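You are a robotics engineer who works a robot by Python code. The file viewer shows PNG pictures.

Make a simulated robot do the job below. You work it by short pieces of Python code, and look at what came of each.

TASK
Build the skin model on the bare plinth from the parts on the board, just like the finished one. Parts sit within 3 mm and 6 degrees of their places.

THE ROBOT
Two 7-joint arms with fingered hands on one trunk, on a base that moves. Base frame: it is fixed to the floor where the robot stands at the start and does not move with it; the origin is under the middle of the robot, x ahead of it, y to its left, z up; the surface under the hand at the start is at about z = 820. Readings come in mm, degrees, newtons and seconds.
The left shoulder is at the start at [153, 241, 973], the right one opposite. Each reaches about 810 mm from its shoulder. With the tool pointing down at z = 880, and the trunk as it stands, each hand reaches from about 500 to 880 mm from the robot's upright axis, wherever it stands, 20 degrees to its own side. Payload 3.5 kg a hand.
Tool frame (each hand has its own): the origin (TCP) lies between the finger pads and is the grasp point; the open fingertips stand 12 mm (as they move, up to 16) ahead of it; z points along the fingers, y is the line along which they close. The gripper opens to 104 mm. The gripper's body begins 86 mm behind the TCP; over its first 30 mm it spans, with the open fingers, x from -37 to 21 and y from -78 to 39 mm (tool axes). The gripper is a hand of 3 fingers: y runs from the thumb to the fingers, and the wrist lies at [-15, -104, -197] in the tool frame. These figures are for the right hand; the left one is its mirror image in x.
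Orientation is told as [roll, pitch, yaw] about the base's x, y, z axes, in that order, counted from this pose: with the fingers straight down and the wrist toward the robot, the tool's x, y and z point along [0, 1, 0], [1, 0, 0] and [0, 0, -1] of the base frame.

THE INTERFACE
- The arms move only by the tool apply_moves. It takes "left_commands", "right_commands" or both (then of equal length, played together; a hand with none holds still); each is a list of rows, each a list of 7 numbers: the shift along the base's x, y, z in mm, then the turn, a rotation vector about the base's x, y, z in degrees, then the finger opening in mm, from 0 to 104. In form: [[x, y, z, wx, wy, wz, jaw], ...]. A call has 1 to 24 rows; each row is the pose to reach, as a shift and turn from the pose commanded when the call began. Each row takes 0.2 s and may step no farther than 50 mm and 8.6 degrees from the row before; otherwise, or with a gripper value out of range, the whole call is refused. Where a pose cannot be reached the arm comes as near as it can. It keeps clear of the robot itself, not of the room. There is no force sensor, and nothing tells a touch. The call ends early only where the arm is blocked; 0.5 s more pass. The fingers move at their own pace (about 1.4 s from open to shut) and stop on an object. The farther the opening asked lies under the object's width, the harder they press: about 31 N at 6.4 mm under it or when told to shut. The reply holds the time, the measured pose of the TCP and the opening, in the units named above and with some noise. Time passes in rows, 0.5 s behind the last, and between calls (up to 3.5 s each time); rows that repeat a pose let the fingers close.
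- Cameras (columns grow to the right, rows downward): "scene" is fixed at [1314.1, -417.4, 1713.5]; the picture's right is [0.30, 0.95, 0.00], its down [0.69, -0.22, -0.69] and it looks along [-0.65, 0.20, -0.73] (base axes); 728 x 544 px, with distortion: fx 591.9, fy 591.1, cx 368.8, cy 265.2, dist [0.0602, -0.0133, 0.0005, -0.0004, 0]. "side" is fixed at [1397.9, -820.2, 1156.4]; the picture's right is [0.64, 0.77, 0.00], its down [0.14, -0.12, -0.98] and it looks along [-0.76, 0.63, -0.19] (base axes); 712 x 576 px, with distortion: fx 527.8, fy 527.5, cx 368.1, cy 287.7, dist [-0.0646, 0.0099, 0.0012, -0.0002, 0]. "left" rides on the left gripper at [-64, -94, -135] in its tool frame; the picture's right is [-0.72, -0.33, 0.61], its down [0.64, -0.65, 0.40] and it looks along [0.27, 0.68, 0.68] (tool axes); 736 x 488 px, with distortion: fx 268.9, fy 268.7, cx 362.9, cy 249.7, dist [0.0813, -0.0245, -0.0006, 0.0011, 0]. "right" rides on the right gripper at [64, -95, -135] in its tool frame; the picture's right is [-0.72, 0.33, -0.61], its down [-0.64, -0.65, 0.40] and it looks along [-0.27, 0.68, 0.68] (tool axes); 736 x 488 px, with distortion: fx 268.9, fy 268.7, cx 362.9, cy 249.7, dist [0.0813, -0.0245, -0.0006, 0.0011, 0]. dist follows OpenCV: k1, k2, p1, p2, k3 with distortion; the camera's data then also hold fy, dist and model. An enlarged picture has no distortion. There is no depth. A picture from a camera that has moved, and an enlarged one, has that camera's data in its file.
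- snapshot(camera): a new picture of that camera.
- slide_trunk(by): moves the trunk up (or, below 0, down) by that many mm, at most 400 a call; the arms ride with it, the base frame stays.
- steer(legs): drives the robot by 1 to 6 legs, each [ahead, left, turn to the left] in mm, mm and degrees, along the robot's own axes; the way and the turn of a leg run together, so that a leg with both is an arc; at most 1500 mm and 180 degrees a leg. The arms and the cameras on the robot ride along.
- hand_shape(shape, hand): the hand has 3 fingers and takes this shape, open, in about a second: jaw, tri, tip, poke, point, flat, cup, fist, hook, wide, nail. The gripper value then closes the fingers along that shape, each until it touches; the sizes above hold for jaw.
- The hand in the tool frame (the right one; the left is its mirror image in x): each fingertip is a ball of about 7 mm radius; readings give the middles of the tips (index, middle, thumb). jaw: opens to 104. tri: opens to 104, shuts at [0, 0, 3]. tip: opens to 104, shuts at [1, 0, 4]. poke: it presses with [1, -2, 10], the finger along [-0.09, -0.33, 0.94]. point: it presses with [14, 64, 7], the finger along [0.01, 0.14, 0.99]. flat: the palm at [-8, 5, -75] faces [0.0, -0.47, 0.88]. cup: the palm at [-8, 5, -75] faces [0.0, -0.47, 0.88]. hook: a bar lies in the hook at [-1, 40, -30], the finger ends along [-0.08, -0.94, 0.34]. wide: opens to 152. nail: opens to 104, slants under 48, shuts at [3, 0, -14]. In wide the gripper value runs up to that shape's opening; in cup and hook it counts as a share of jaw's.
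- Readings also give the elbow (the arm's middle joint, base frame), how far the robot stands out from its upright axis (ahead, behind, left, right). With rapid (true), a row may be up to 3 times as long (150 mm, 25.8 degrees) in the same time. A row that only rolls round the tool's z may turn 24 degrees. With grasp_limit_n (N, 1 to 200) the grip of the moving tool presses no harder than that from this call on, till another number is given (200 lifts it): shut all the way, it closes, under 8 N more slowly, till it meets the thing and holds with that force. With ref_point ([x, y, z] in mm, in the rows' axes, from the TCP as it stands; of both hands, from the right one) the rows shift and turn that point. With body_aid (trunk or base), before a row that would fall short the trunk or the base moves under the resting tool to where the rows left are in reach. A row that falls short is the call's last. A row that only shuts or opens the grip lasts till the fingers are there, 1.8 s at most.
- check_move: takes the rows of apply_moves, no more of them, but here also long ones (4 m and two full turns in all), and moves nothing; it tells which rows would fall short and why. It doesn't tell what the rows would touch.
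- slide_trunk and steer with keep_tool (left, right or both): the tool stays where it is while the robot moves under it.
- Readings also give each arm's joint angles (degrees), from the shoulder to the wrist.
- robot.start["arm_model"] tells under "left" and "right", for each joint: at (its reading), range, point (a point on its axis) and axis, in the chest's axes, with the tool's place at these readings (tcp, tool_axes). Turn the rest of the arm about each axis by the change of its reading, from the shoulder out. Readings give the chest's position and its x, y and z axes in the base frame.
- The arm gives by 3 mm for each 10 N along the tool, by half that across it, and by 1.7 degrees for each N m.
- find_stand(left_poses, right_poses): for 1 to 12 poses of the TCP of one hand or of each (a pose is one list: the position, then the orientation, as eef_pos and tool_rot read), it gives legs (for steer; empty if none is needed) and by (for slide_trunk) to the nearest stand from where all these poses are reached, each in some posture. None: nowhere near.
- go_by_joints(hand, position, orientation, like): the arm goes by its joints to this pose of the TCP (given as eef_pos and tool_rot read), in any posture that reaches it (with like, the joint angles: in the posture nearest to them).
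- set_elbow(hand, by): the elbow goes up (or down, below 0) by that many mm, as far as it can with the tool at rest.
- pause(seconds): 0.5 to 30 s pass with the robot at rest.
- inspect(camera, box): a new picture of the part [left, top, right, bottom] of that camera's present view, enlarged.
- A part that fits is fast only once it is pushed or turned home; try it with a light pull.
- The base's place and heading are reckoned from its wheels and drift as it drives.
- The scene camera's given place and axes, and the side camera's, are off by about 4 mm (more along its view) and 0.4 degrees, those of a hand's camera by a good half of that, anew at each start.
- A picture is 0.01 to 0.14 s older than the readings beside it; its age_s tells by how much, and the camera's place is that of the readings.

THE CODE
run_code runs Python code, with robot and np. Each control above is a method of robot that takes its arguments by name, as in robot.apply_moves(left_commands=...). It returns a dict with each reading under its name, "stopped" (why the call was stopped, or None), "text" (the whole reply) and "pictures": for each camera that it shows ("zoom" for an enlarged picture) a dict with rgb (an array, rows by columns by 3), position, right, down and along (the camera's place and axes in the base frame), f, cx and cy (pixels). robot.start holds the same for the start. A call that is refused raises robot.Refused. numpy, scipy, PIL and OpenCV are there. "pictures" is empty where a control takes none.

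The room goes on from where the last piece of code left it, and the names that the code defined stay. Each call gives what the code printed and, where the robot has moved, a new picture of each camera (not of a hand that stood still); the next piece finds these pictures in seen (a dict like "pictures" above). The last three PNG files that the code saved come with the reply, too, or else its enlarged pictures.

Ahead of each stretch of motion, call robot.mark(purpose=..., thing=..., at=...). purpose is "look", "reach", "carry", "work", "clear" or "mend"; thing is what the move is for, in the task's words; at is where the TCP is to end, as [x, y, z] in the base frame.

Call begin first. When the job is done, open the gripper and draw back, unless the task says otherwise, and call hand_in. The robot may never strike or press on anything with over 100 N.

Request:
begin()

```text
The code runs in /workdir/runs/start0.
time_s: 0.0
left_eef_pos: [554.0, 121.4, 1153.5]
left_tool_rot: [0.0, -0.1, 0.0]
left_grip_width: 103.9
left_shape: jaw
left_fingertips: [[-5.9, 57.6, 3.5], [11.0, 59.5, 4.2], [-0.2, -58.9, 1.8]]
left_joint angles: [147.8, 20.8, -63.5, 76.4, 82.4, -115.2, 53.7]
left_elbow: [380.2, 325.2, 1158.9]
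right_eef_pos: [487.7, -288.5, 1149.1]
right_tool_rot: [0.0, 0.0, 0.0]
right_grip_width: 103.6
right_shape: jaw
right_fingertips: [[7.1, 57.9, 2.4], [-10.7, 59.0, 3.8], [-0.3, -58.5, 1.7]]
right_joint angles: [156.2, 51.0, -70.2, 92.7, 96.4, -115.2, 43.9]
right_elbow: [298.5, -459.7, 1129.4]
trunk travel left (down, up): [-75.0, 679.0]
robot x, y, heading: [4.2, -4.0, 0.2]
stands out: [630.0, 240.0, 400.0, 530.0]
chest position: [134.3, -0.5, 981.1]
chest axes: [[0.9282, 0.0, -0.3722], [0.0, 1.0, 0.0], [0.3722, 0.0, 0.9282]]
at 0 s; pictures: scene, right, left, side
```

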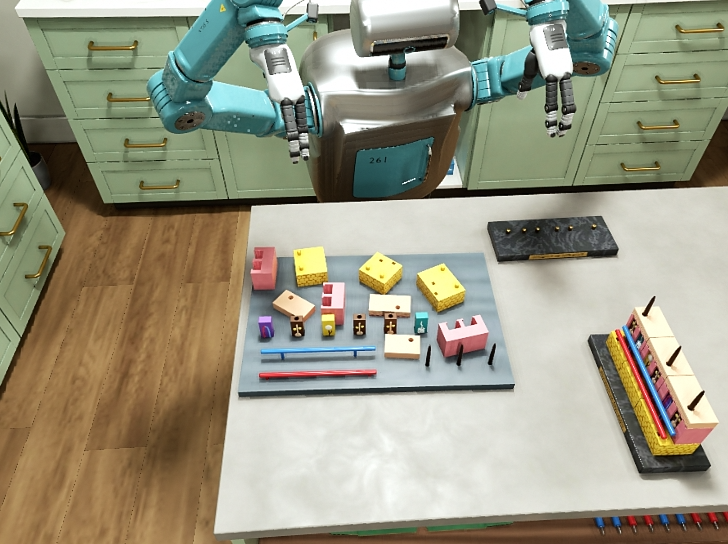

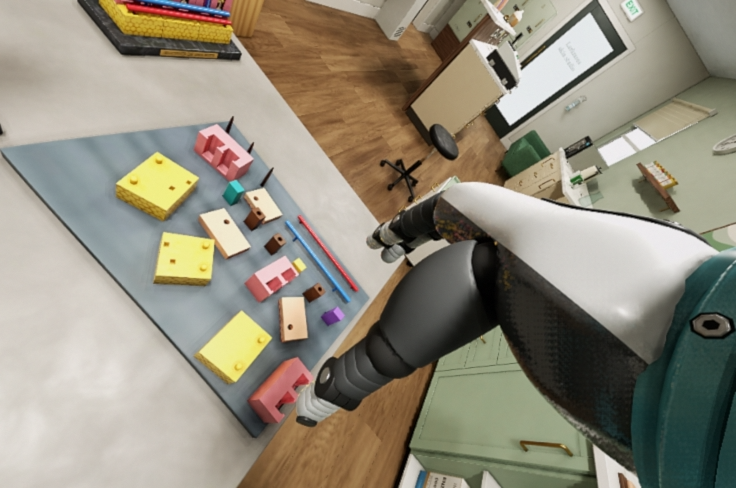

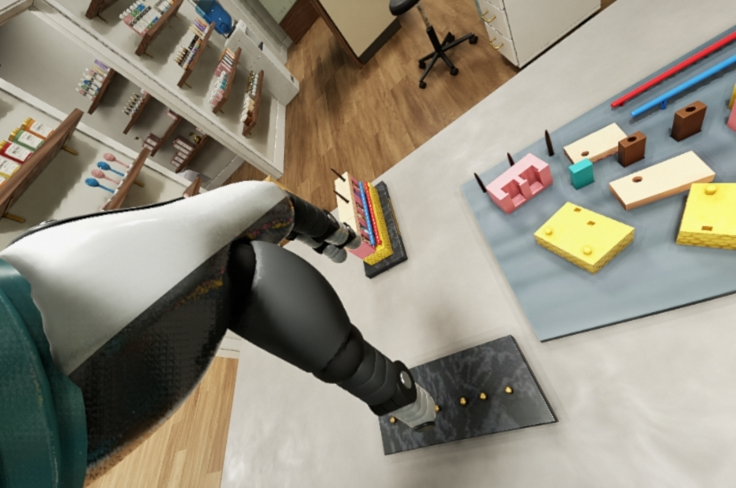

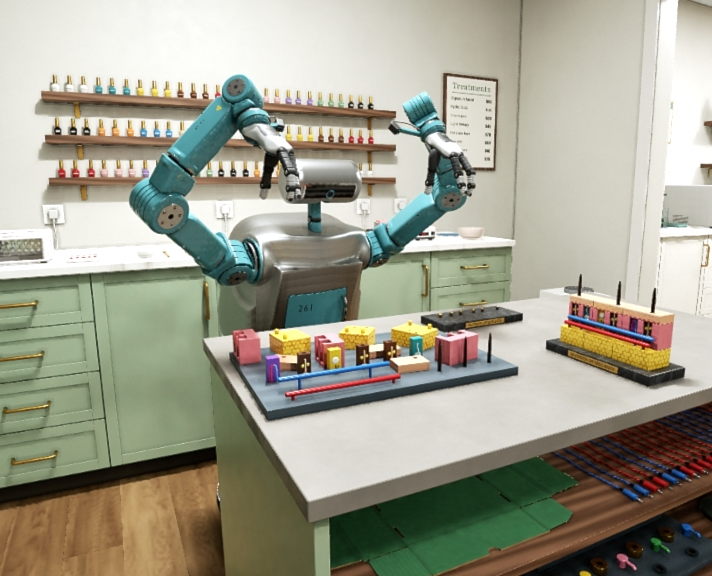

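```python
import cv2, os
from PIL import Image
print(robot.start.keys())
print(robot.start['arm_model'])
for k,v in robot.start['pictures'].items():
    print(k,{a:b for a,b in v.items() if a!='rgb'})
Z={}
def zoom(name,cam,box):
    r=robot.inspect(camera=cam,box=box)
    p=r['pictures']['zoom']
    Z[name]=p
    Image.fromarray(p['rgb']).save(name+'.png')
    print(name,p['rgb'].shape,{a:b for a,b in p.items() if a!='rgb'})
    return p
zoom('fin_scene','scene',[570,285,728,485])
zoom('fin_side','side',[535,260,700,395])
zoom('board_scene','scene',[230,235,525,405])
```

```text
dict_keys(['stopped', 'text', 'time_s', 'left_eef_pos', 'left_tool_rot', 'left_grip_width', 'left_shape', 'left_fingertips', 'left_joint angles', 'left_elbow', 'right_eef_pos', 'right_tool_rot', 'right_grip_width', 'right_shape', 'right_fingertips', 'right_joint angles', 'right_elbow', 'trunk travel left (down, up)', 'robot x, y, heading', 'stands out', 'chest position', 'chest axes', 'pictures', 'arm_model'])
{'left': {'at': [147.82, 20.82, -63.46, 76.4, 82.37, -115.17, 53.66], 'range': [[-66.0, 170.0], [-23.0, 147.0], [-147.0, 147.0], [2.0, 144.0], [-164.0, 164.0], [-115.0, 115.0], [-172.0, 172.0]], 'point': [[20.0, 173.5, 0.0], [20.0, 240.5, 0.0], [65.0, 272.7, 71.6], [164.2, 323.7, 253.2], [171.8, 274.3, 332.3], [155.5, 136.3, 460.8], [202.6, 136.3, 432.4]], 'axis': [[0.0, -1.0, 0.0], [-0.8464, 0.0, 0.5326], [-0.4978, -0.3554, -0.7911], [0.8417, -0.4177, -0.342], [0.086, 0.7292, -0.6789], [-0.4166, -0.5927, -0.6894], [-0.8557, -0.0005, 0.5175]], 'slides': [False, False, False, False, False, False, False], 'tcp': [325.8, 121.3, 316.6], 'tool_axes': [[-0.0005, 1.0, 0.0001], [0.9283, 0.0004, 0.3719], [0.3719, 0.0003, -0.9283]]}, 'right': {'at': [156.24, 50.97, -70.22, 92.7, 96.41, -115.17, 43.93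], 'range': [[-66.0, 170.0], [-23.0, 147.0], [-147.0, 147.0], [2.0, 144.0], [-164.0, 164.0], [-115.0, 115.0], [-172.0, 172.0]], 'point': [[20.0, -173.5, 0.0], [20.0, -240.5, 0.0], [43.0, -310.8, 52.1], [96.1, -457.8, 197.0], [101.0, -423.3, 283.8], [95.8, -304.3, 431.0], [142.9, -304.3, 402.5]], 'axis': [[0.0, -1.0, 0.0], [0.9152, 0.0, -0.403], [0.2537, -0.7768, 0.5763], [-0.9672, -0.2131, 0.1386], [-0.027, 0.6285, 0.7773], [0.3592, -0.7196, 0.5943], [0.8558, 0.0, -0.5173]], 'slides': [False, False, False, False, False, False, False], 'tcp': [266.2, -289.2, 286.8], 'tool_axes': [[-0.0004, 1.0, -0.0007], [0.9282, 0.0006, 0.3722], [0.3722, -0.0005, -0.9282]]}}
scene {'position': array([1314.1, -417.4, 1713.5]), 'right': array([0.2971, 0.9548, 0.    ]), 'down': array([ 0.6949, -0.2162, -0.6858]), 'along': array([-0.6548,  0.2038, -0.7278]), 'f': 591.9, 'cx': 368.8, 'cy': 265.2, 'fy': 591.1, 'dist': array([ 0.0602, -0.0133,  0.0005, -0.0004,  0.    ]), 'model': 'radial', 'age_s': 0.031}
right {'position': array([ 392.2, -225.5, 1283. ]), 'right': array([ 0.3274, -0.7183,  0.6138]), 'down': array([-0.6518, -0.6419, -0.4036]), 'along': array([ 0.6839, -0.268 , -0.6785]), 'f': 268.9, 'cx': 362.9, 'cy': 249.7, 'fy': 268.7, 'dist': array([ 0.0813, -0.0245, -0.0006,  0.0011,  0.    ]), 'model': 'radial', 'age_s': 0.025}
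left {'position': array([ 460. ,   56.4, 1288.8]), 'right': array([-0.3264, -0.7195, -0.6131]), 'down': array([-0.6531,  0.6405, -0.404 ]), 'along': array([ 0.6833,  0.2686, -0.679 ]), 'f': 268.9, 'cx': 362.9, 'cy': 249.7, 'fy': 268.7, 'dist': array([ 0.0813, -0.0245, -0.0006,  0.0011,  0.    ]), 'model': 'radial', 'age_s': 0.044}
side {'position': array([1397.9, -820.2, 1156.4]), 'right': array([0.6388, 0.7694, 0.    ]), 'down': array([ 0.1434, -0.1191, -0.9825]), 'along': array([-0.7559,  0.6276, -0.1864]), 'f': 527.8, 'cx': 368.1, 'cy': 287.7, 'fy': 527.5, 'dist': array([-0.0646,  0.0099,  0.0012, -0.0002,  0.    ]), 'model': 'radial', 'age_s': 0.048}
fin_scene (543, 728, 3) {'position': array([1314.1, -417.4, 1713.5]), 'right': array([0.2971, 0.9548, 0.    ]), 'down': array([ 0.6949, -0.2162, -0.6858]), 'along': array([-0.6548,  0.2038, -0.7278]), 'f': 1625.9, 'cx': -293.6, 'cy': -53.2, 'age_s': 0.031}
fin_side (577, 712, 3) {'position': array([1397.9, -820.2, 1156.4]), 'right': array([0.6388, 0.7694, 0.    ]), 'down': array([ 0.1434, -0.1191, -0.9825]), 'along': array([-0.7559,  0.6276, -0.1864]), 'f': 2168.6, 'cx': -690.5, 'cy': 121.5, 'age_s': 0.048}
board_scene (543, 728, 3) {'position': array([1314.1, -417.4, 1713.5]), 'right': array([0.2971, 0.9548, 0.    ]), 'down': array([ 0.6949, -0.2162, -0.6858]), 'along': array([-0.6548,  0.2038, -0.7278]), 'f': 1466.1, 'cx': 342.5, 'cy': 136.1, 'age_s': 0.031}
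at 0 s; pictures: fin_scene.png, fin_side.png, board_scene.png
```

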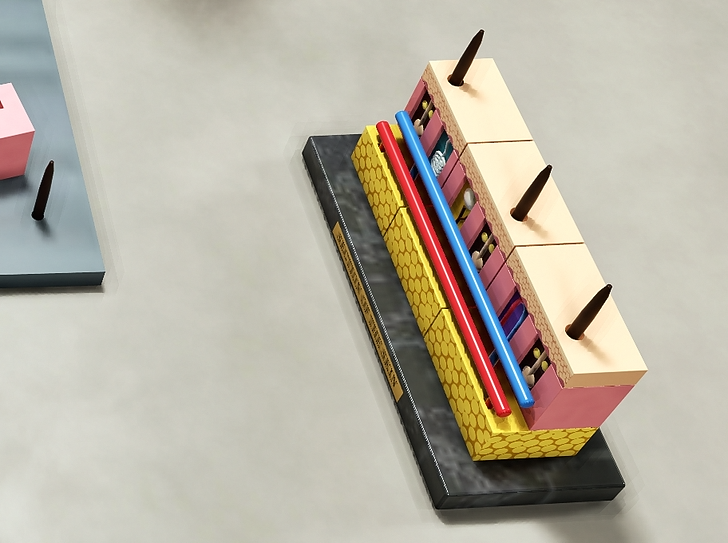

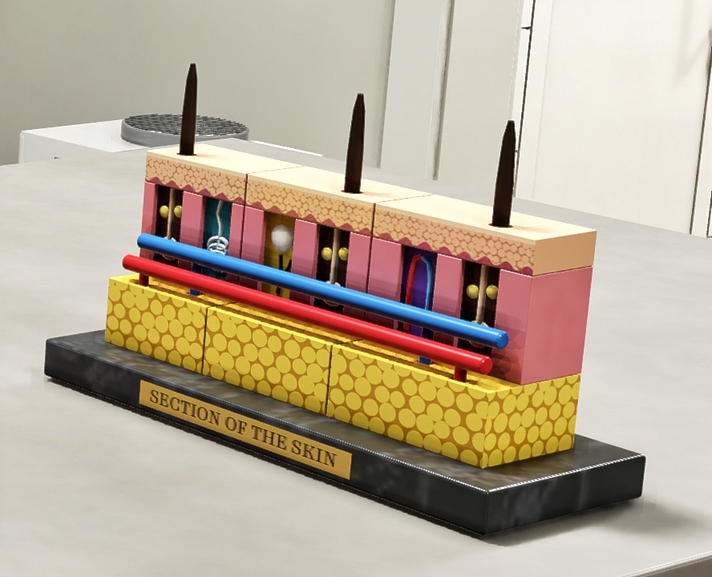

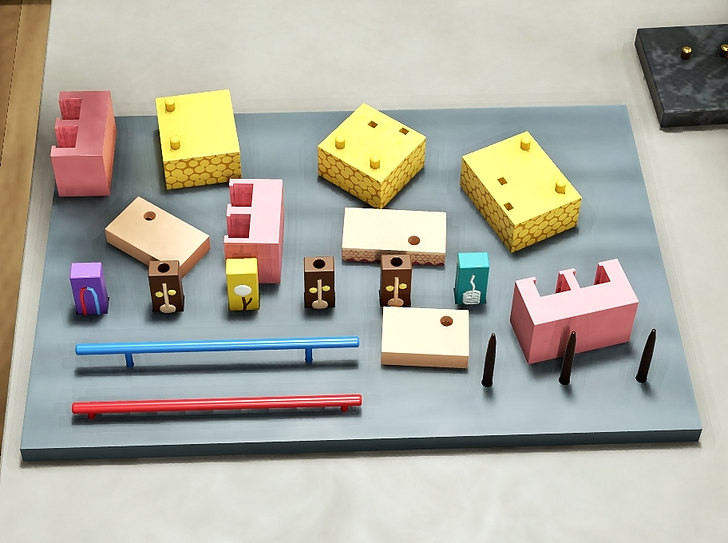

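```python
zoom('b1','scene',[243,238,364,328])
zoom('b2','scene',[350,243,471,333])
zoom('pl_scene','scene',[482,190,625,290])
```

```text
b1 (543, 728, 3) {'position': array([1314.1, -417.4, 1713.5]), 'right': array([0.2971, 0.9548, 0.    ]), 'down': array([ 0.6949, -0.2162, -0.6858]), 'along': array([-0.6548,  0.2038, -0.7278]), 'f': 3568.4, 'cx': 756.5, 'cy': 164.1, 'age_s': 0.031}
b2 (543, 728, 3) {'position': array([1314.1, -417.4, 1713.5]), 'right': array([0.2971, 0.9548, 0.    ]), 'down': array([ 0.6949, -0.2162, -0.6858]), 'along': array([-0.6548,  0.2038, -0.7278]), 'f': 3565.2, 'cx': 113.1, 'cy': 134.0, 'age_s': 0.031}
pl_scene (543, 728, 3) {'position': array([1314.1, -417.4, 1713.5]), 'right': array([0.2971, 0.9548, 0.    ]), 'down': array([ 0.6949, -0.2162, -0.6858]), 'along': array([-0.6548,  0.2038, -0.7278]), 'f': 3061.2, 'cx': -583.9, 'cy': 401.4, 'age_s': 0.031}
at 0 s; pictures: b1.png, b2.png, pl_scene.png
```

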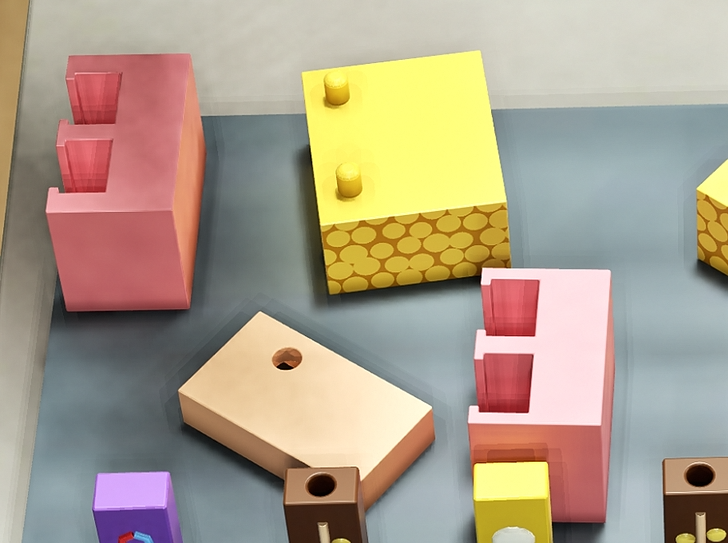

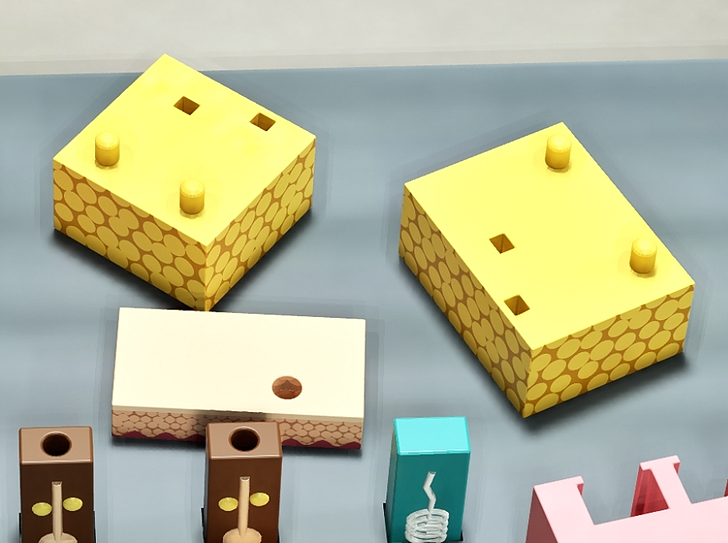

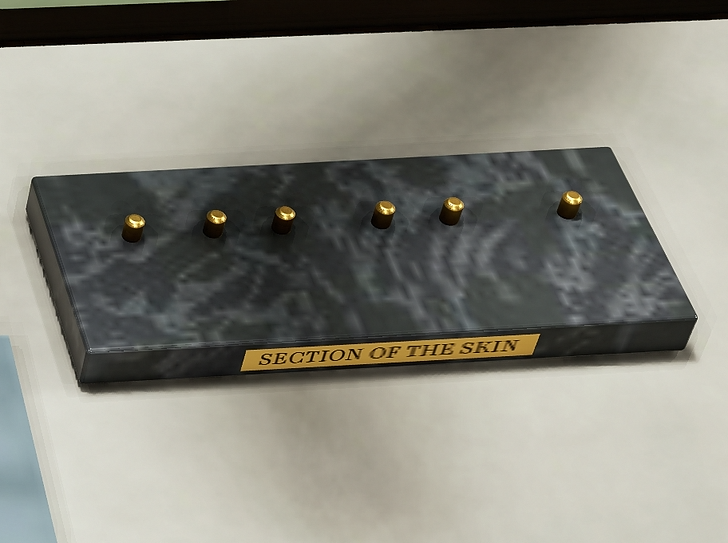

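```python
zoom('s1','side',[225,318,345,415])
zoom('s2','side',[320,308,440,405])
zoom('s3','side',[408,290,528,387])
```

```text
s1 (577, 712, 3) {'position': array([1397.9, -820.2, 1156.4]), 'right': array([0.6388, 0.7694, 0.    ]), 'down': array([ 0.1434, -0.1191, -0.9825]), 'along': array([-0.7559,  0.6276, -0.1864]), 'f': 3102.7, 'cx': 847.7, 'cy': -177.7, 'age_s': 0.048}
s2 (577, 712, 3) {'position': array([1397.9, -820.2, 1156.4]), 'right': array([0.6388, 0.7694, 0.    ]), 'down': array([ 0.1434, -0.1191, -0.9825]), 'along': array([-0.7559,  0.6276, -0.1864]), 'f': 3120.8, 'cx': 285.0, 'cy': -119.6, 'age_s': 0.048}
s3 (577, 712, 3) {'position': array([1397.9, -820.2, 1156.4]), 'right': array([0.6388, 0.7694, 0.    ]), 'down': array([ 0.1434, -0.1191, -0.9825]), 'along': array([-0.7559,  0.6276, -0.1864]), 'f': 3098.2, 'cx': -234.1, 'cy': -11.8, 'age_s': 0.048}
at 0 s; pictures: s1.png, s2.png, s3.png
```

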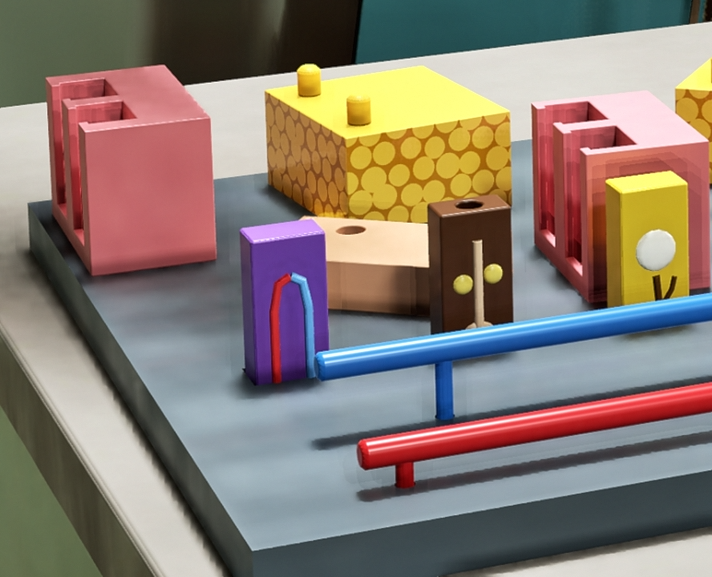

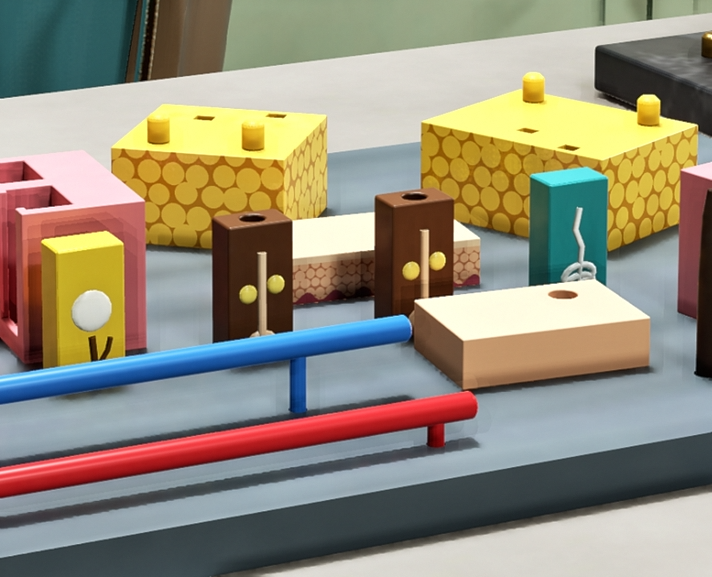

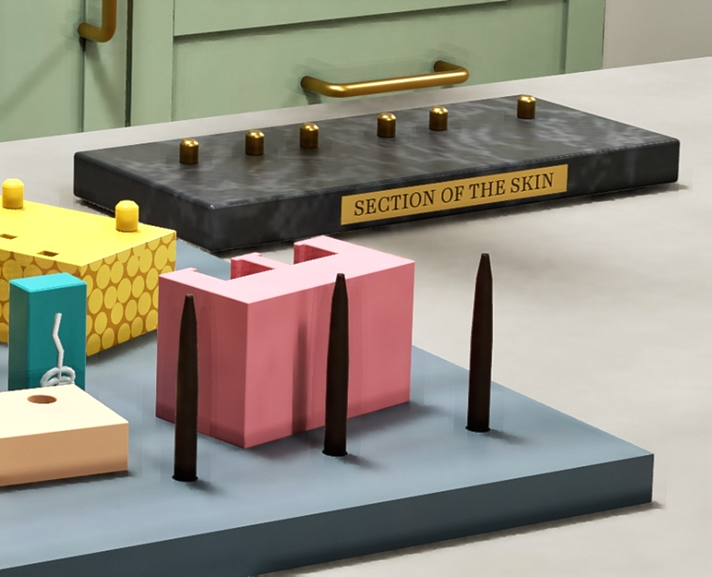

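```python
zoom('r1','right',[100,100,320,300])
zoom('r2','right',[180,230,380,430])
zoom('l1','left',[460,90,736,290])
```

```text
r1 (486, 736, 3) {'position': array([ 392.2, -225.5, 1283. ]), 'right': array([ 0.3274, -0.7183,  0.6138]), 'down': array([-0.6518, -0.6419, -0.4036]), 'along': array([ 0.6839, -0.268 , -0.6785]), 'f': 665.8, 'cx': 729.9, 'cy': 362.2, 'age_s': 0.025}
r2 (486, 736, 3) {'position': array([ 392.2, -225.5, 1283. ]), 'right': array([ 0.3274, -0.7183,  0.6138]), 'down': array([-0.6518, -0.6419, -0.4036]), 'along': array([ 0.6839, -0.268 , -0.6785]), 'f': 670.7, 'cx': 568.3, 'cy': 49.1, 'age_s': 0.025}
l1 (486, 736, 3) {'position': array([ 460. ,   56.4, 1288.8]), 'right': array([-0.3264, -0.7195, -0.6131]), 'down': array([-0.6531,  0.6405, -0.404 ]), 'along': array([ 0.6833,  0.2686, -0.679 ]), 'f': 672.3, 'cx': -167.4, 'cy': 386.5, 'age_s': 0.044}
at 0 s; pictures: r1.png, r2.png, l1.png
```

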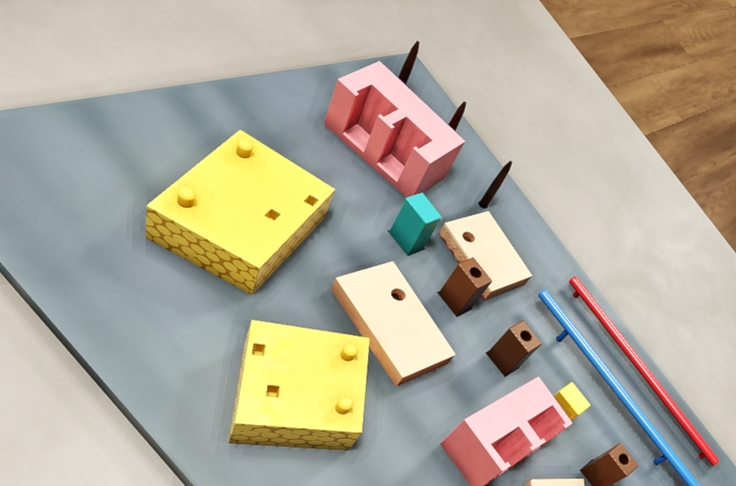

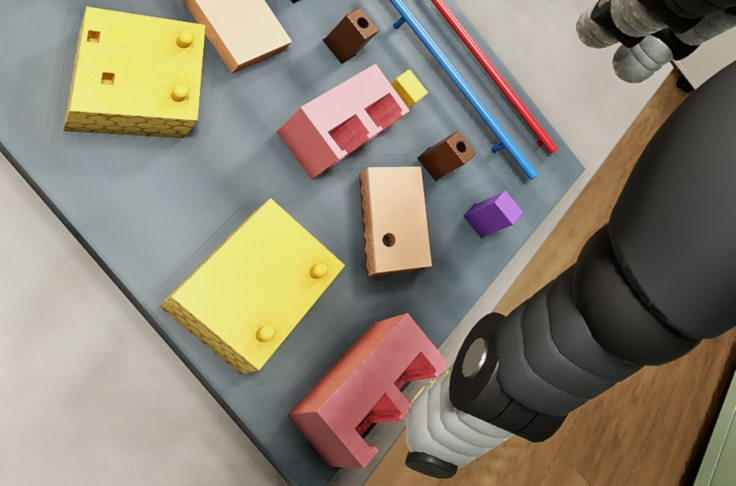

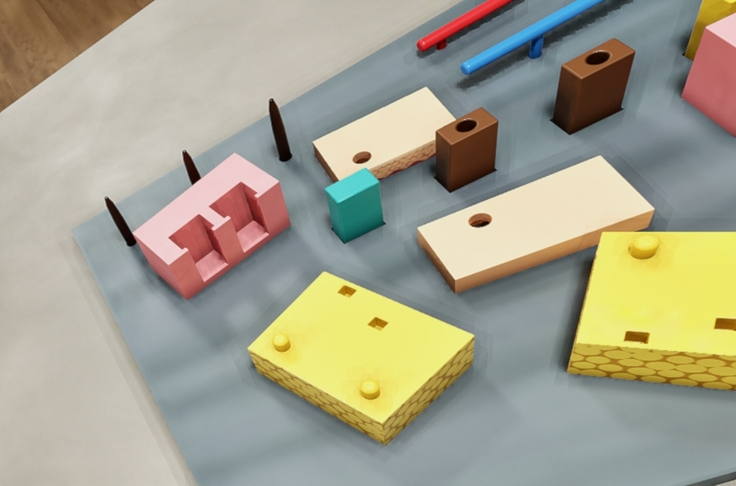

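```python
np.set_printoptions(precision=2,suppress=True,linewidth=160)
from scipy.spatial.transform import Rotation as Rot
from scipy.optimize import least_squares
def camR(p):
    M=np.array([p['right'],p['down'],p['along']],float)
    u,s,vt=np.linalg.svd(M); return u@vt
def ray(p,uv):
    d=np.array([(uv[0]-p['cx'])/p['f'],(uv[1]-p['cy'])/p['f'],1.0])
    d=camR(p).T@d
    return np.array(p['position'],float),d/np.linalg.norm(d)
def onz(p,uv,z):
    o,d=ray(p,uv); return o+d*(z-o[2])/d[2]
def tri(*obs):
    A=np.zeros((3,3));b=np.zeros(3)
    rs=[ray(Z[n] if isinstance(n,str) else n,uv) for n,uv in obs]
    for o,d in rs:
        M=np.eye(3)-np.outer(d,d);A+=M;b+=M@o
    X=np.linalg.solve(A,b)
    return X,np.array([np.linalg.norm(np.cross(X-o,d)) for o,d in rs])
P={
'F2a':[('b1',(303,72)),('s1',(265,90)),('r2',(260,369))],
'F2b':[('b1',(480,51)),('s1',(422,66)),('r2',(162,301))],
'F2c':[('b1',(506,203)),('s1',(511,112)),('r2',(271,198))],
'F2d':[('b1',(320,226)),('s1',(345,138)),('r2',(344,265))],
'F1a':[('b2',(165,54)),('s2',(163,104)),('r1',(252,320))],
'F1b':[('b2',(316,136)),('s2',(327,115))],
'F1c':[('b2',(207,246)),('s2',(284,161))],
'F1d':[('b2',(54,159)),('s2',(111,148))],
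'F3a':[('b2',(405,184)),('s2',(421,122)),('r1',(258,267)),('l1',(473,335))],
'F3c':[('b2',(694,283)),('s2',(697,124)),('r1',(240,130)),('l1',(249,349))],
'F3d':[('b2',(531,349)),('s2',(609,160)),('r1',(334,190)),('l1',(324,271))],
'pl1':[('pl_scene',(32,178)),('s3',(75,153))],
'pl2':[('pl_scene',(87,352)),('s3',(212,208))],
'pl3':[('pl_scene',(697,317)),('s3',(679,140))],
'pin1':[('pl_scene',(134,220)),('s3',(189,141))],
'pin6':[('pl_scene',(572,197)),('s3',(526,97))],
'bd1':[('board_scene',(21,449)),('s1',(252,550))],
'bd2':[('board_scene',(702,429)),('s3',(653,455))],
'h1':[('board_scene',(493,334)),('s3',(190,295)),('r1',(510,162)),('l1',(271,99))],
'h3':[('board_scene',(654,329)),('s3',(485,254)),('r1',(417,42)),('l1',(107,198))],
'fin_top_fr':[('fin_scene',(573,374)),('fin_side',(535,240))],
'fin_top_br':[('fin_scene',(648,370)),('fin_side',(596,231))],
'fin_top_fl':[('fin_scene',(429,61)),('fin_side',(147,151))],
'fin_fat_fr':[('fin_scene',(490,433)),('fin_side',(488,392))],
'fin_fat_frb':[('fin_scene',(474,461)),('fin_side',(485,467))],
'fin_hair3':[('fin_scene',(610,285)),('fin_side',(511,121))],
}
for k,v in P.items():
    X,e=tri(*v); print(k,X,e)
```

```text
F2a [ 471.2  -313.07  867.62] [2.49 2.13 1.17]
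F2b [ 475.19 -252.21  865.24] [1.81 1.01 1.23]
F2c [ 548.37 -262.7   867.43] [2.29 1.97 1.29]
F2d [ 540.38 -322.04  867.59] [2.17 1.79 1.3 ]
F1a [ 550.38 -150.53  887.25] [11.81 23.79 31.98]
F1b [ 572.41 -116.38  865.28] [0.95 0.95]
F1c [ 606.94 -165.2   864.66] [1.05 1.05]
F1d [ 556.29 -200.83  864.68] [0.98 0.98]
F3a [604.39 -98.72 869.14] [0.96 3.1  3.65 3.44]
F3c [670.36 -26.94 869.28] [0.61 2.67 3.74 2.92]
F3d [681.35 -85.4  869.27] [1.43 3.43 2.99 3.82]
pl1 [479.25 115.58 836.53] [0.72 0.72]
pl2 [579.24  92.8  836.14] [0.74 0.74]
pl3 [634.11 336.12 836.76] [0.16 0.16]
pin1 [524.52 138.52 846.66] [0.52 0.52]
pin6 [565.35 318.1  846.77] [0.15 0.15]
bd1 [ 738.63 -468.74  831.99] [1.18 1.18]
bd2 [862.6  -14.92 831.91] [0.25 0.25]
h1 [ 785.63 -145.98  894.42] [1.17 3.27 3.42 3.74]
h3 [814.07 -39.42 894.29] [0.98 3.29 3.8  3.06]
fin_top_fr [1045.29  143.16  937.33] [0.52 0.52]
fin_top_br [1054.7   182.74  936.81] [0.71 0.71]
fin_top_fl [839.33 196.47 936.37] [0.08 0.08]
fin_fat_fr [1040.69  121.91  874.04] [0.01 0.01]
fin_fat_frb [1041.73  124.25  840.62] [0.01 0.01]
fin_hair3 [1024.03  161.1   983.02] [0.42 0.42]
at 0 s; pictures: none, as the robot has not moved
```

```python
import time, pickle
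CAMSZ={'scene':(728,544),'side':(712,576),'left':(736,488),'right':(736,488)}
def mosaic(cam,box,mag=6.0,ov=0.86):
    W,H=CAMSZ[cam]
    tw,th=W/mag,H/mag
    l,t,r,b=box
    nx=max(1,int(np.ceil((r-l-tw)/(tw*ov)))+1); ny=max(1,int(np.ceil((b-t-th)/(th*ov)))+1)
    xs=np.linspace(l,max(l,r-tw),nx); ys=np.linspace(t,max(t,b-th),ny)
    tiles=[]
    for y in ys:
        for x in xs:
            x0=int(min(max(round(x),0),W-int(round(tw)))); y0=int(min(max(round(y),0),H-int(round(th))))
            p=robot.inspect(camera=cam,box=[x0,y0,x0+int(round(tw)),y0+int(round(th))])['pictures']['zoom']
            tiles.append(p)
    F=float(np.median([p['f'] for p in tiles]))
    ex=np.array([[(-p['cx'])/p['f'],(-p['cy'])/p['f'],(p['rgb'].shape[1]-1-p['cx'])/p['f'],(p['rgb'].shape[0]-1-p['cy'])/p['f']] for p in tiles])
    cx=-ex[:,0].min()*F; cy=-ex[:,1].min()*F
    w=int(ex[:,2].max()*F+cx)+1; h=int(ex[:,3].max()*F+cy)+1
    acc=np.zeros((h,w,3),np.float32); ws=np.zeros((h,w),np.float32)
    for p in tiles:
        s=F/p['f']; M=np.array([[s,0,cx-s*p['cx']],[0,s,cy-s*p['cy']]])
        hh,ww=p['rgb'].shape[:2]
        wx=np.minimum(np.arange(ww),np.arange(ww)[::-1]).clip(0,40); wy=np.minimum(np.arange(hh),np.arange(hh)[::-1]).clip(0,40)
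        wt=(np.outer(wy,wx)+1e-3).astype(np.float32)
        a=cv2.warpAffine(p['rgb'].astype(np.float32),M,(w,h),flags=cv2.INTER_CUBIC,borderMode=cv2.BORDER_REPLICATE)
        k=cv2.warpAffine(wt,M,(w,h),flags=cv2.INTER_LINEAR)
        acc+=a*k[...,None]; ws+=k
    img=(acc/np.maximum(ws,1e-6)[...,None]).clip(0,255).astype(np.uint8)
    p=tiles[0]
    return dict(rgb=img,position=p['position'],right=p['right'],down=p['down'],along=p['along'],f=F,cx=cx,cy=cy,cam=cam,n=len(tiles))
t0=time.time()
M={}
M['sc0']=mosaic('scene',[230,200,728,485]); print(M['sc0']['rgb'].shape,M['sc0']['n'],time.time()-t0)
M['sd0']=mosaic('side',[220,265,700,425]); print(M['sd0']['rgb'].shape,M['sd0']['n'],time.time()-t0)
Image.fromarray(M['sc0']['rgb']).save('sc0.png');Image.fromarray(M['sd0']['rgb']).save('sd0.png')
```

```text
(1697, 2956, 3) 20 28.02516007423401
(992, 2905, 3) 10 40.77706527709961
at 0 s; pictures: none, as the robot has not moved
```

```python
t0=time.time()
M['r0']=mosaic('right',[0,0,385,445],mag=4); print(M['r0']['rgb'].shape,M['r0']['n'],time.time()-t0)
M['l0']=mosaic('left',[330,20,736,460],mag=4); print(M['l0']['rgb'].shape,M['l0']['n'],time.time()-t0)
Image.fromarray(M['r0']['rgb']).save('r0.png');Image.fromarray(M['l0']['rgb']).save('l0.png')
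def proj(p,X):
    X=np.asarray(X,float); c=(X-np.array(p['position']))@camR(p).T
    return np.stack([p['cx']+p['f']*c[...,0]/c[...,2],p['cy']+p['f']*c[...,1]/c[...,2]],-1)
def crop(p,X,half=(200,150),s=2,name='c.png',img=None):
    uv=proj(p,X) if len(X)==3 else np.array(X,float)
    im=p['rgb'] if img is None else img
    x0=int(uv[0]-half[0]);y0=int(uv[1]-half[1])
    Mx=np.array([[s,0,-x0*s],[0,s,-y0*s]],float)
    o=cv2.warpAffine(im,Mx,(int(2*half[0]*s),int(2*half[1]*s)),flags=cv2.INTER_CUBIC)
    q=dict(p);q['rgb']=o;q['f']=p['f']*s;q['cx']=(p['cx']-x0)*s;q['cy']=(p['cy']-y0)*s
    if name: Image.fromarray(o).save(name)
    return q
Z['fs']=crop(M['sd0'],[940,160,900],(400,330),1.6,'fs.png')
Z['fc']=crop(M['sc0'],[940,160,890],(400,520),1.3,'fc.png')
Z['ins']=crop(M['sd0'],[680,-290,850],(700,230),1.3,'ins.png')
```

```text
(1755, 1518, 3) 15 17.640278100967407
(1745, 1597, 3) 15 36.08044648170471
at 0 s; pictures: fs.png, fc.png, ins.png
```

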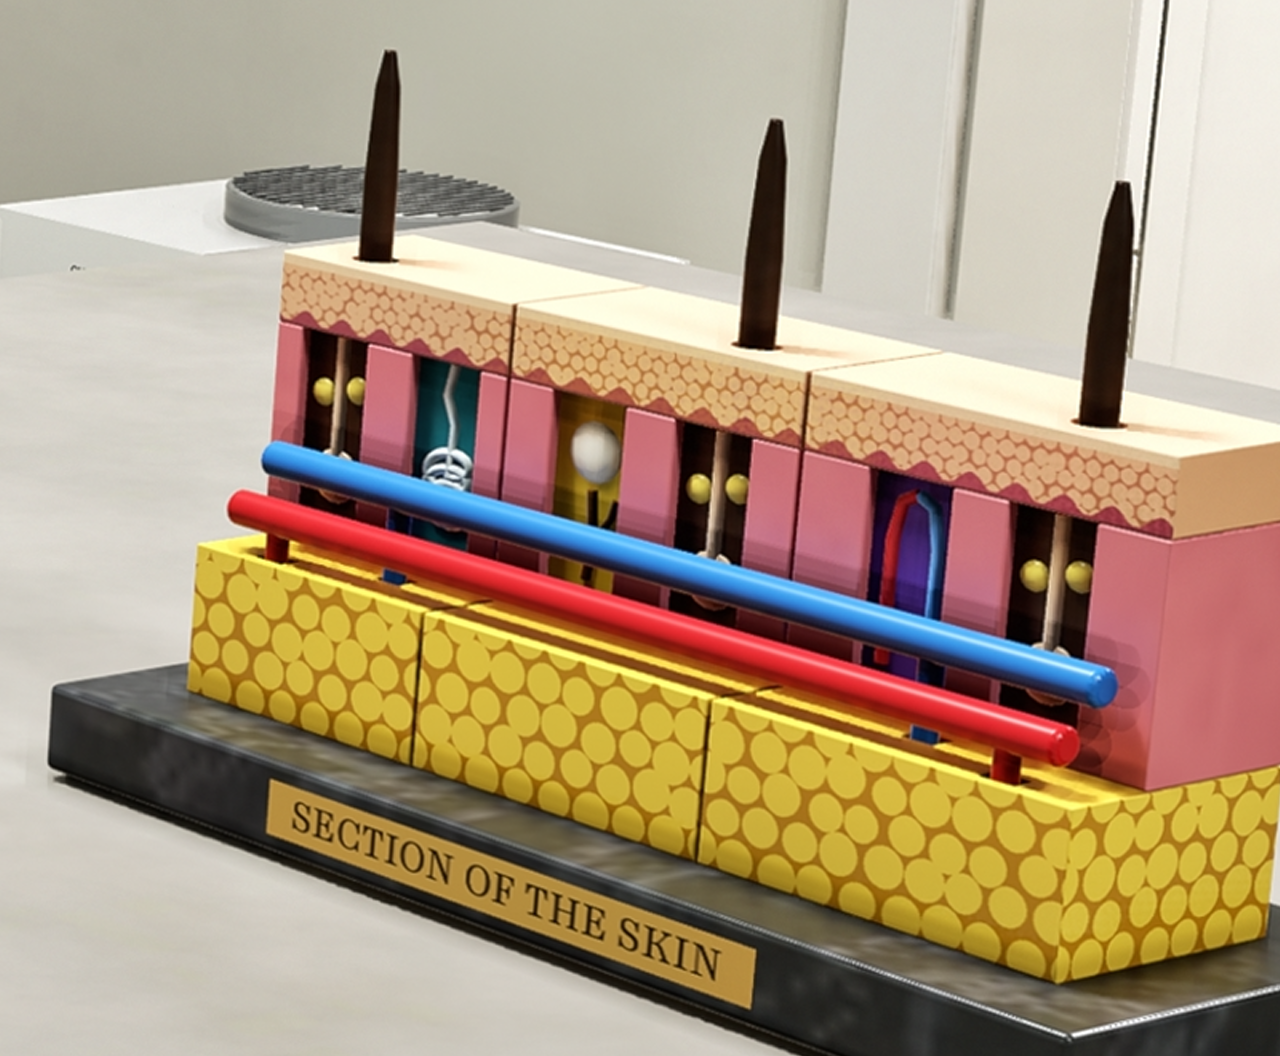

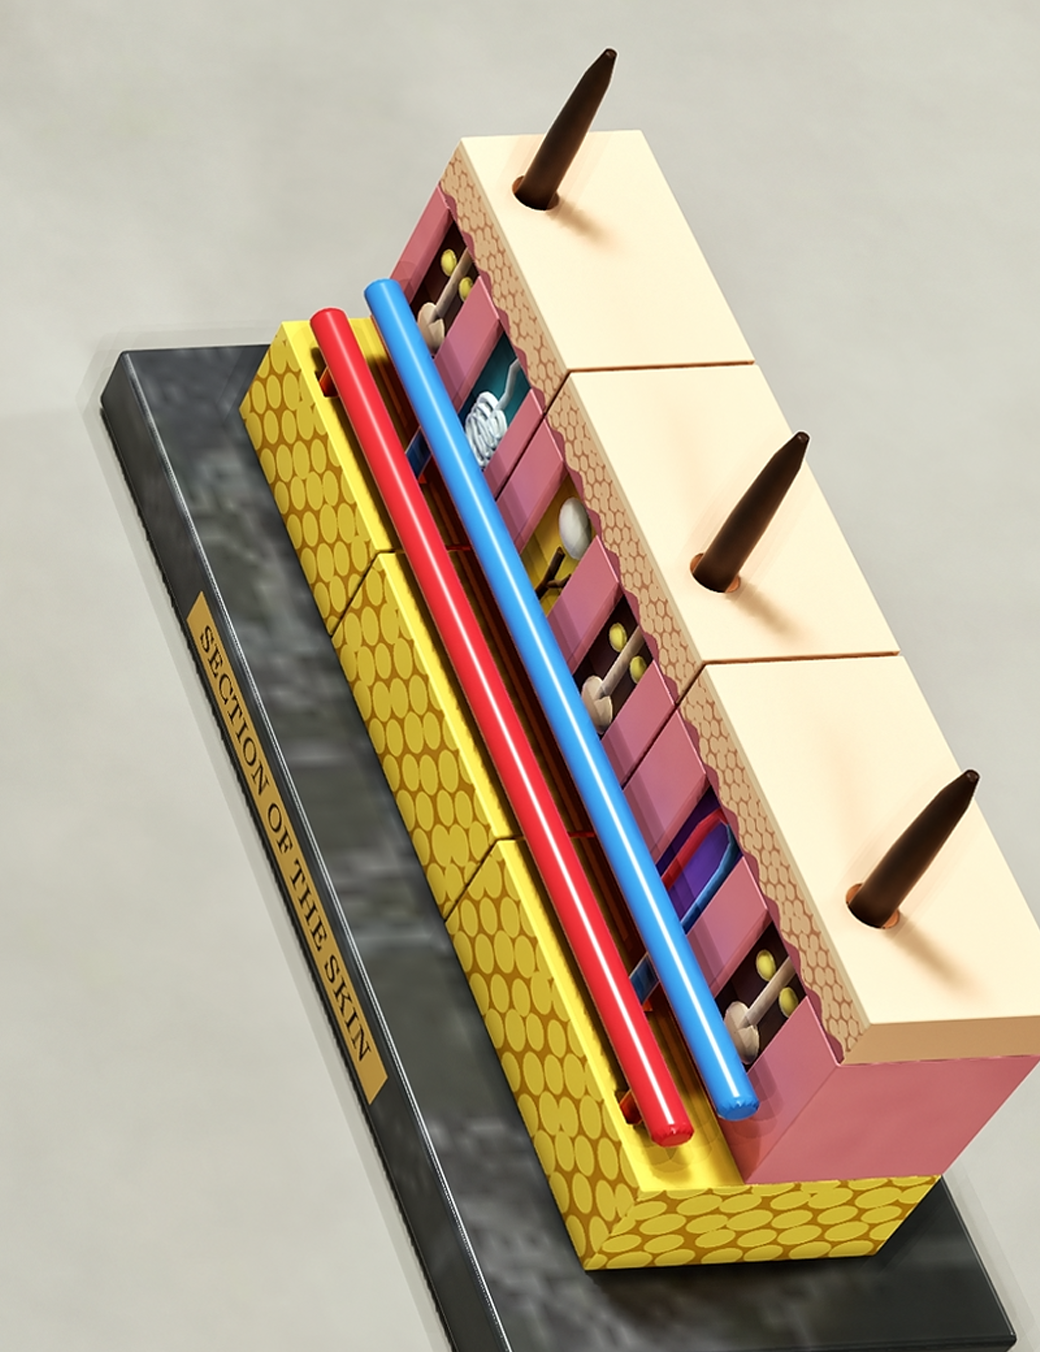

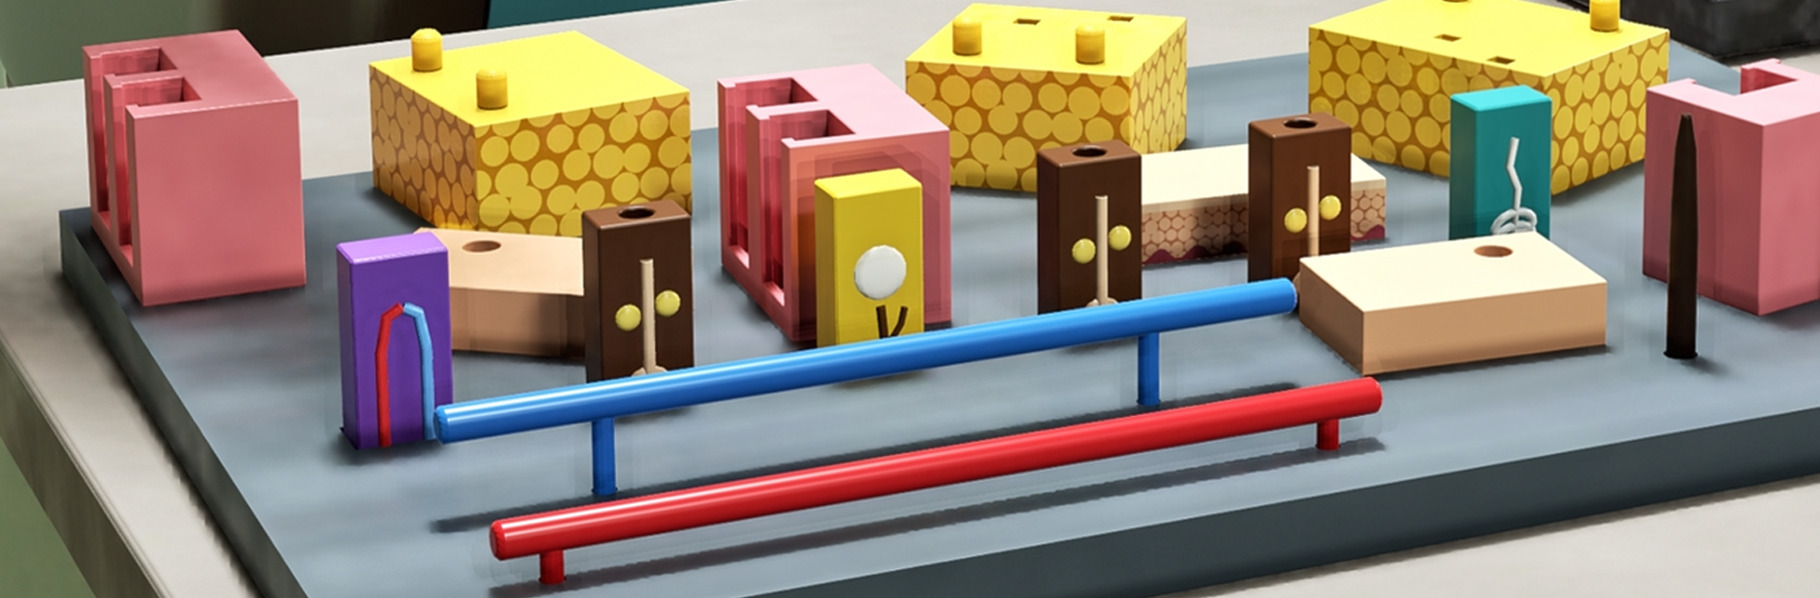

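```python
P['F1a']=[('b2',(165,54)),('s2',(163,104))]
P['F1b']=[('b2',(316,136)),('s2',(327,115)),('r1',(252,320)),('l1',(572,345))]
P['F1b']=P['F1b'][:3]
P['F1c']=[('b2',(207,246)),('s2',(284,161)),('r1',(369,337)),('l1',(601,232))]
P['F1d']=[('b2',(54,159)),('s2',(111,148)),('r1',(361,431))]
P['F3b']=[('b2',(562,122)),('r1',(147,206)),('l1',(382,425))]
P['D3a']=[('board_scene',(533,325)),('s3',(248,304)),('r1',(464,141)),('l1',(235,153))]
P['D3b']=[('board_scene',(638,302)),('s3',(415,261)),('r1',(380,61)),('l1',(134,234))]
camof={'b1':'scene','b2':'scene','pl_scene':'scene','board_scene':'scene','fin_scene':'scene','s1':'side','s2':'side','s3':'side','fin_side':'side','r1':'right','r2':'right','l1':'left'}
cams=['scene','side','left','right']
def corr(p,d):
    q=dict(p);R=camR(p); R2=Rot.from_rotvec(np.radians(d[3:])).as_matrix()@R
    q['position']=np.array(p['position'])+R.T@d[:3]; q['right'],q['down'],q['along']=R2; return q
keys=list(P)
X0=np.array([tri(*P[k])[0] for k in keys])
sig=np.array([[4,4,6,.4,.4,.4]]*2+[[2.2,2.2,3,.23,.23,.23]]*2)
def res(x):
    d=x[:24].reshape(4,6);X=x[24:].reshape(-1,3);r=[(d/sig).ravel()]
    for k,Xk in zip(keys,X):
        for n,uv in P[k]:
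            r.append((proj(corr(Z[n],d[cams.index(camof[n])]),Xk)-uv)/1.0)
    XX=dict(zip(keys,X))
    fz=np.array([XX[k][2] for k in keys if k[0]=='F']); r.append((fz-fz.mean())/0.3)
    r.append([(XX['pl1'][2]-XX['pl3'][2])/.3,(XX['pl2'][2]-XX['pl3'][2])/.3,(XX['bd1'][2]-XX['bd2'][2])/.3,(XX['fin_top_fr'][2]-XX['fin_top_fl'][2])/.3])
    return np.concatenate(r)
s=least_squares(res,np.r_[np.zeros(24),X0.ravel()],loss='soft_l1')
D0=s.x[:24].reshape(4,6);print(D0,np.sqrt(np.mean(s.fun**2)))
for k,Xk in zip(keys,s.x[24:].reshape(-1,3)): print(k,Xk)
Zc={n:corr(Z[n],D0[cams.index(c)]) for n,c in camof.items()}
Mc={n:corr(p,D0[cams.index(p['cam'])]) for n,p in M.items()}
def ortho(p,c,half,z,ppm=3,name='o.png',yaw=0):
    # top view on plane z: picture right = local X, up = local Y
    n=(int(2*half[0]*ppm),int(2*half[1]*ppm))
    u=(np.arange(n[0])-n[0]/2)/ppm; v=-(np.arange(n[1])-n[1]/2)/ppm
    U,V=np.meshgrid(u,v); ca,sa=np.cos(np.radians(yaw)),np.sin(np.radians(yaw))
    X=np.stack([c[0]+ca*U-sa*V,c[1]+sa*U+ca*V,np.full_like(U,z)],-1)
    uv=proj(p,X).astype(np.float32)
    o=cv2.remap(p['rgb'],uv[...,0],uv[...,1],cv2.INTER_CUBIC)
    if name: Image.fromarray(o).save(name)
    return o
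Z['cA']=crop(Mc['sc0'],[610,-330,860],(420,420),1.5,'cA.png')
Z['cB']=crop(Mc['sc0'],[700,-130,860],(420,420),1.5,'cB.png')
Z['cR']=crop(Mc['r0'],[620,-240,860],(480,640),1.1,'cR.png')
```

```text
[[ 1.13 -0.97 -0.05 -0.04  0.05  0.05]
 [-1.4  -3.35 -1.63 -0.15 -0.06 -0.15]
 [-0.22  0.08  1.75  0.19  0.17 -0.05]
 [-0.1   0.73  0.59  0.12 -0.03  0.03]] 0.7910968148513581
F2a [ 470.2  -312.76  872.06]
F2b [ 475.08 -252.89  871.27]
F2c [ 547.25 -262.75  871.83]
F2d [ 539.16 -321.97  871.9 ]
F1a [ 524.86 -153.57  871.98]
F1b [ 575.27 -118.39  872.09]
F1c [ 609.9  -167.04  871.84]
F1d [ 559.53 -202.46  871.87]
F3a [603.33 -97.97 871.9 ]
F3c [669.17 -26.35 871.9 ]
F3d [679.6  -84.85 871.9 ]
pl1 [482.92 112.19 844.02]
pl2 [582.62  89.34 843.85]
pl3 [636.9  331.78 843.94]
pin1 [528.16 134.87 854.23]
pin6 [568.91 313.4  854.35]
bd1 [ 739.12 -468.95  837.61]
bd2 [863.14 -16.36 837.58]
h1 [ 784.07 -144.73  896.1 ]
h3 [812.52 -38.41 895.93]
fin_top_fr [1045.46  141.58  942.23]
fin_top_br [1054.82  181.08  941.65]
fin_top_fl [840.77 193.68 942.24]
fin_fat_fr [1040.72  120.66  878.84]
fin_fat_frb [1041.63  123.12  845.37]
fin_hair3 [1024.53  159.16  988.02]
F3b [592.74 -39.48 871.83]
D3a [ 777.93 -111.07  885.45]
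D3b [781.29 -33.71 885.92]
at 0 s; pictures: cA.png, cB.png, cR.png
```

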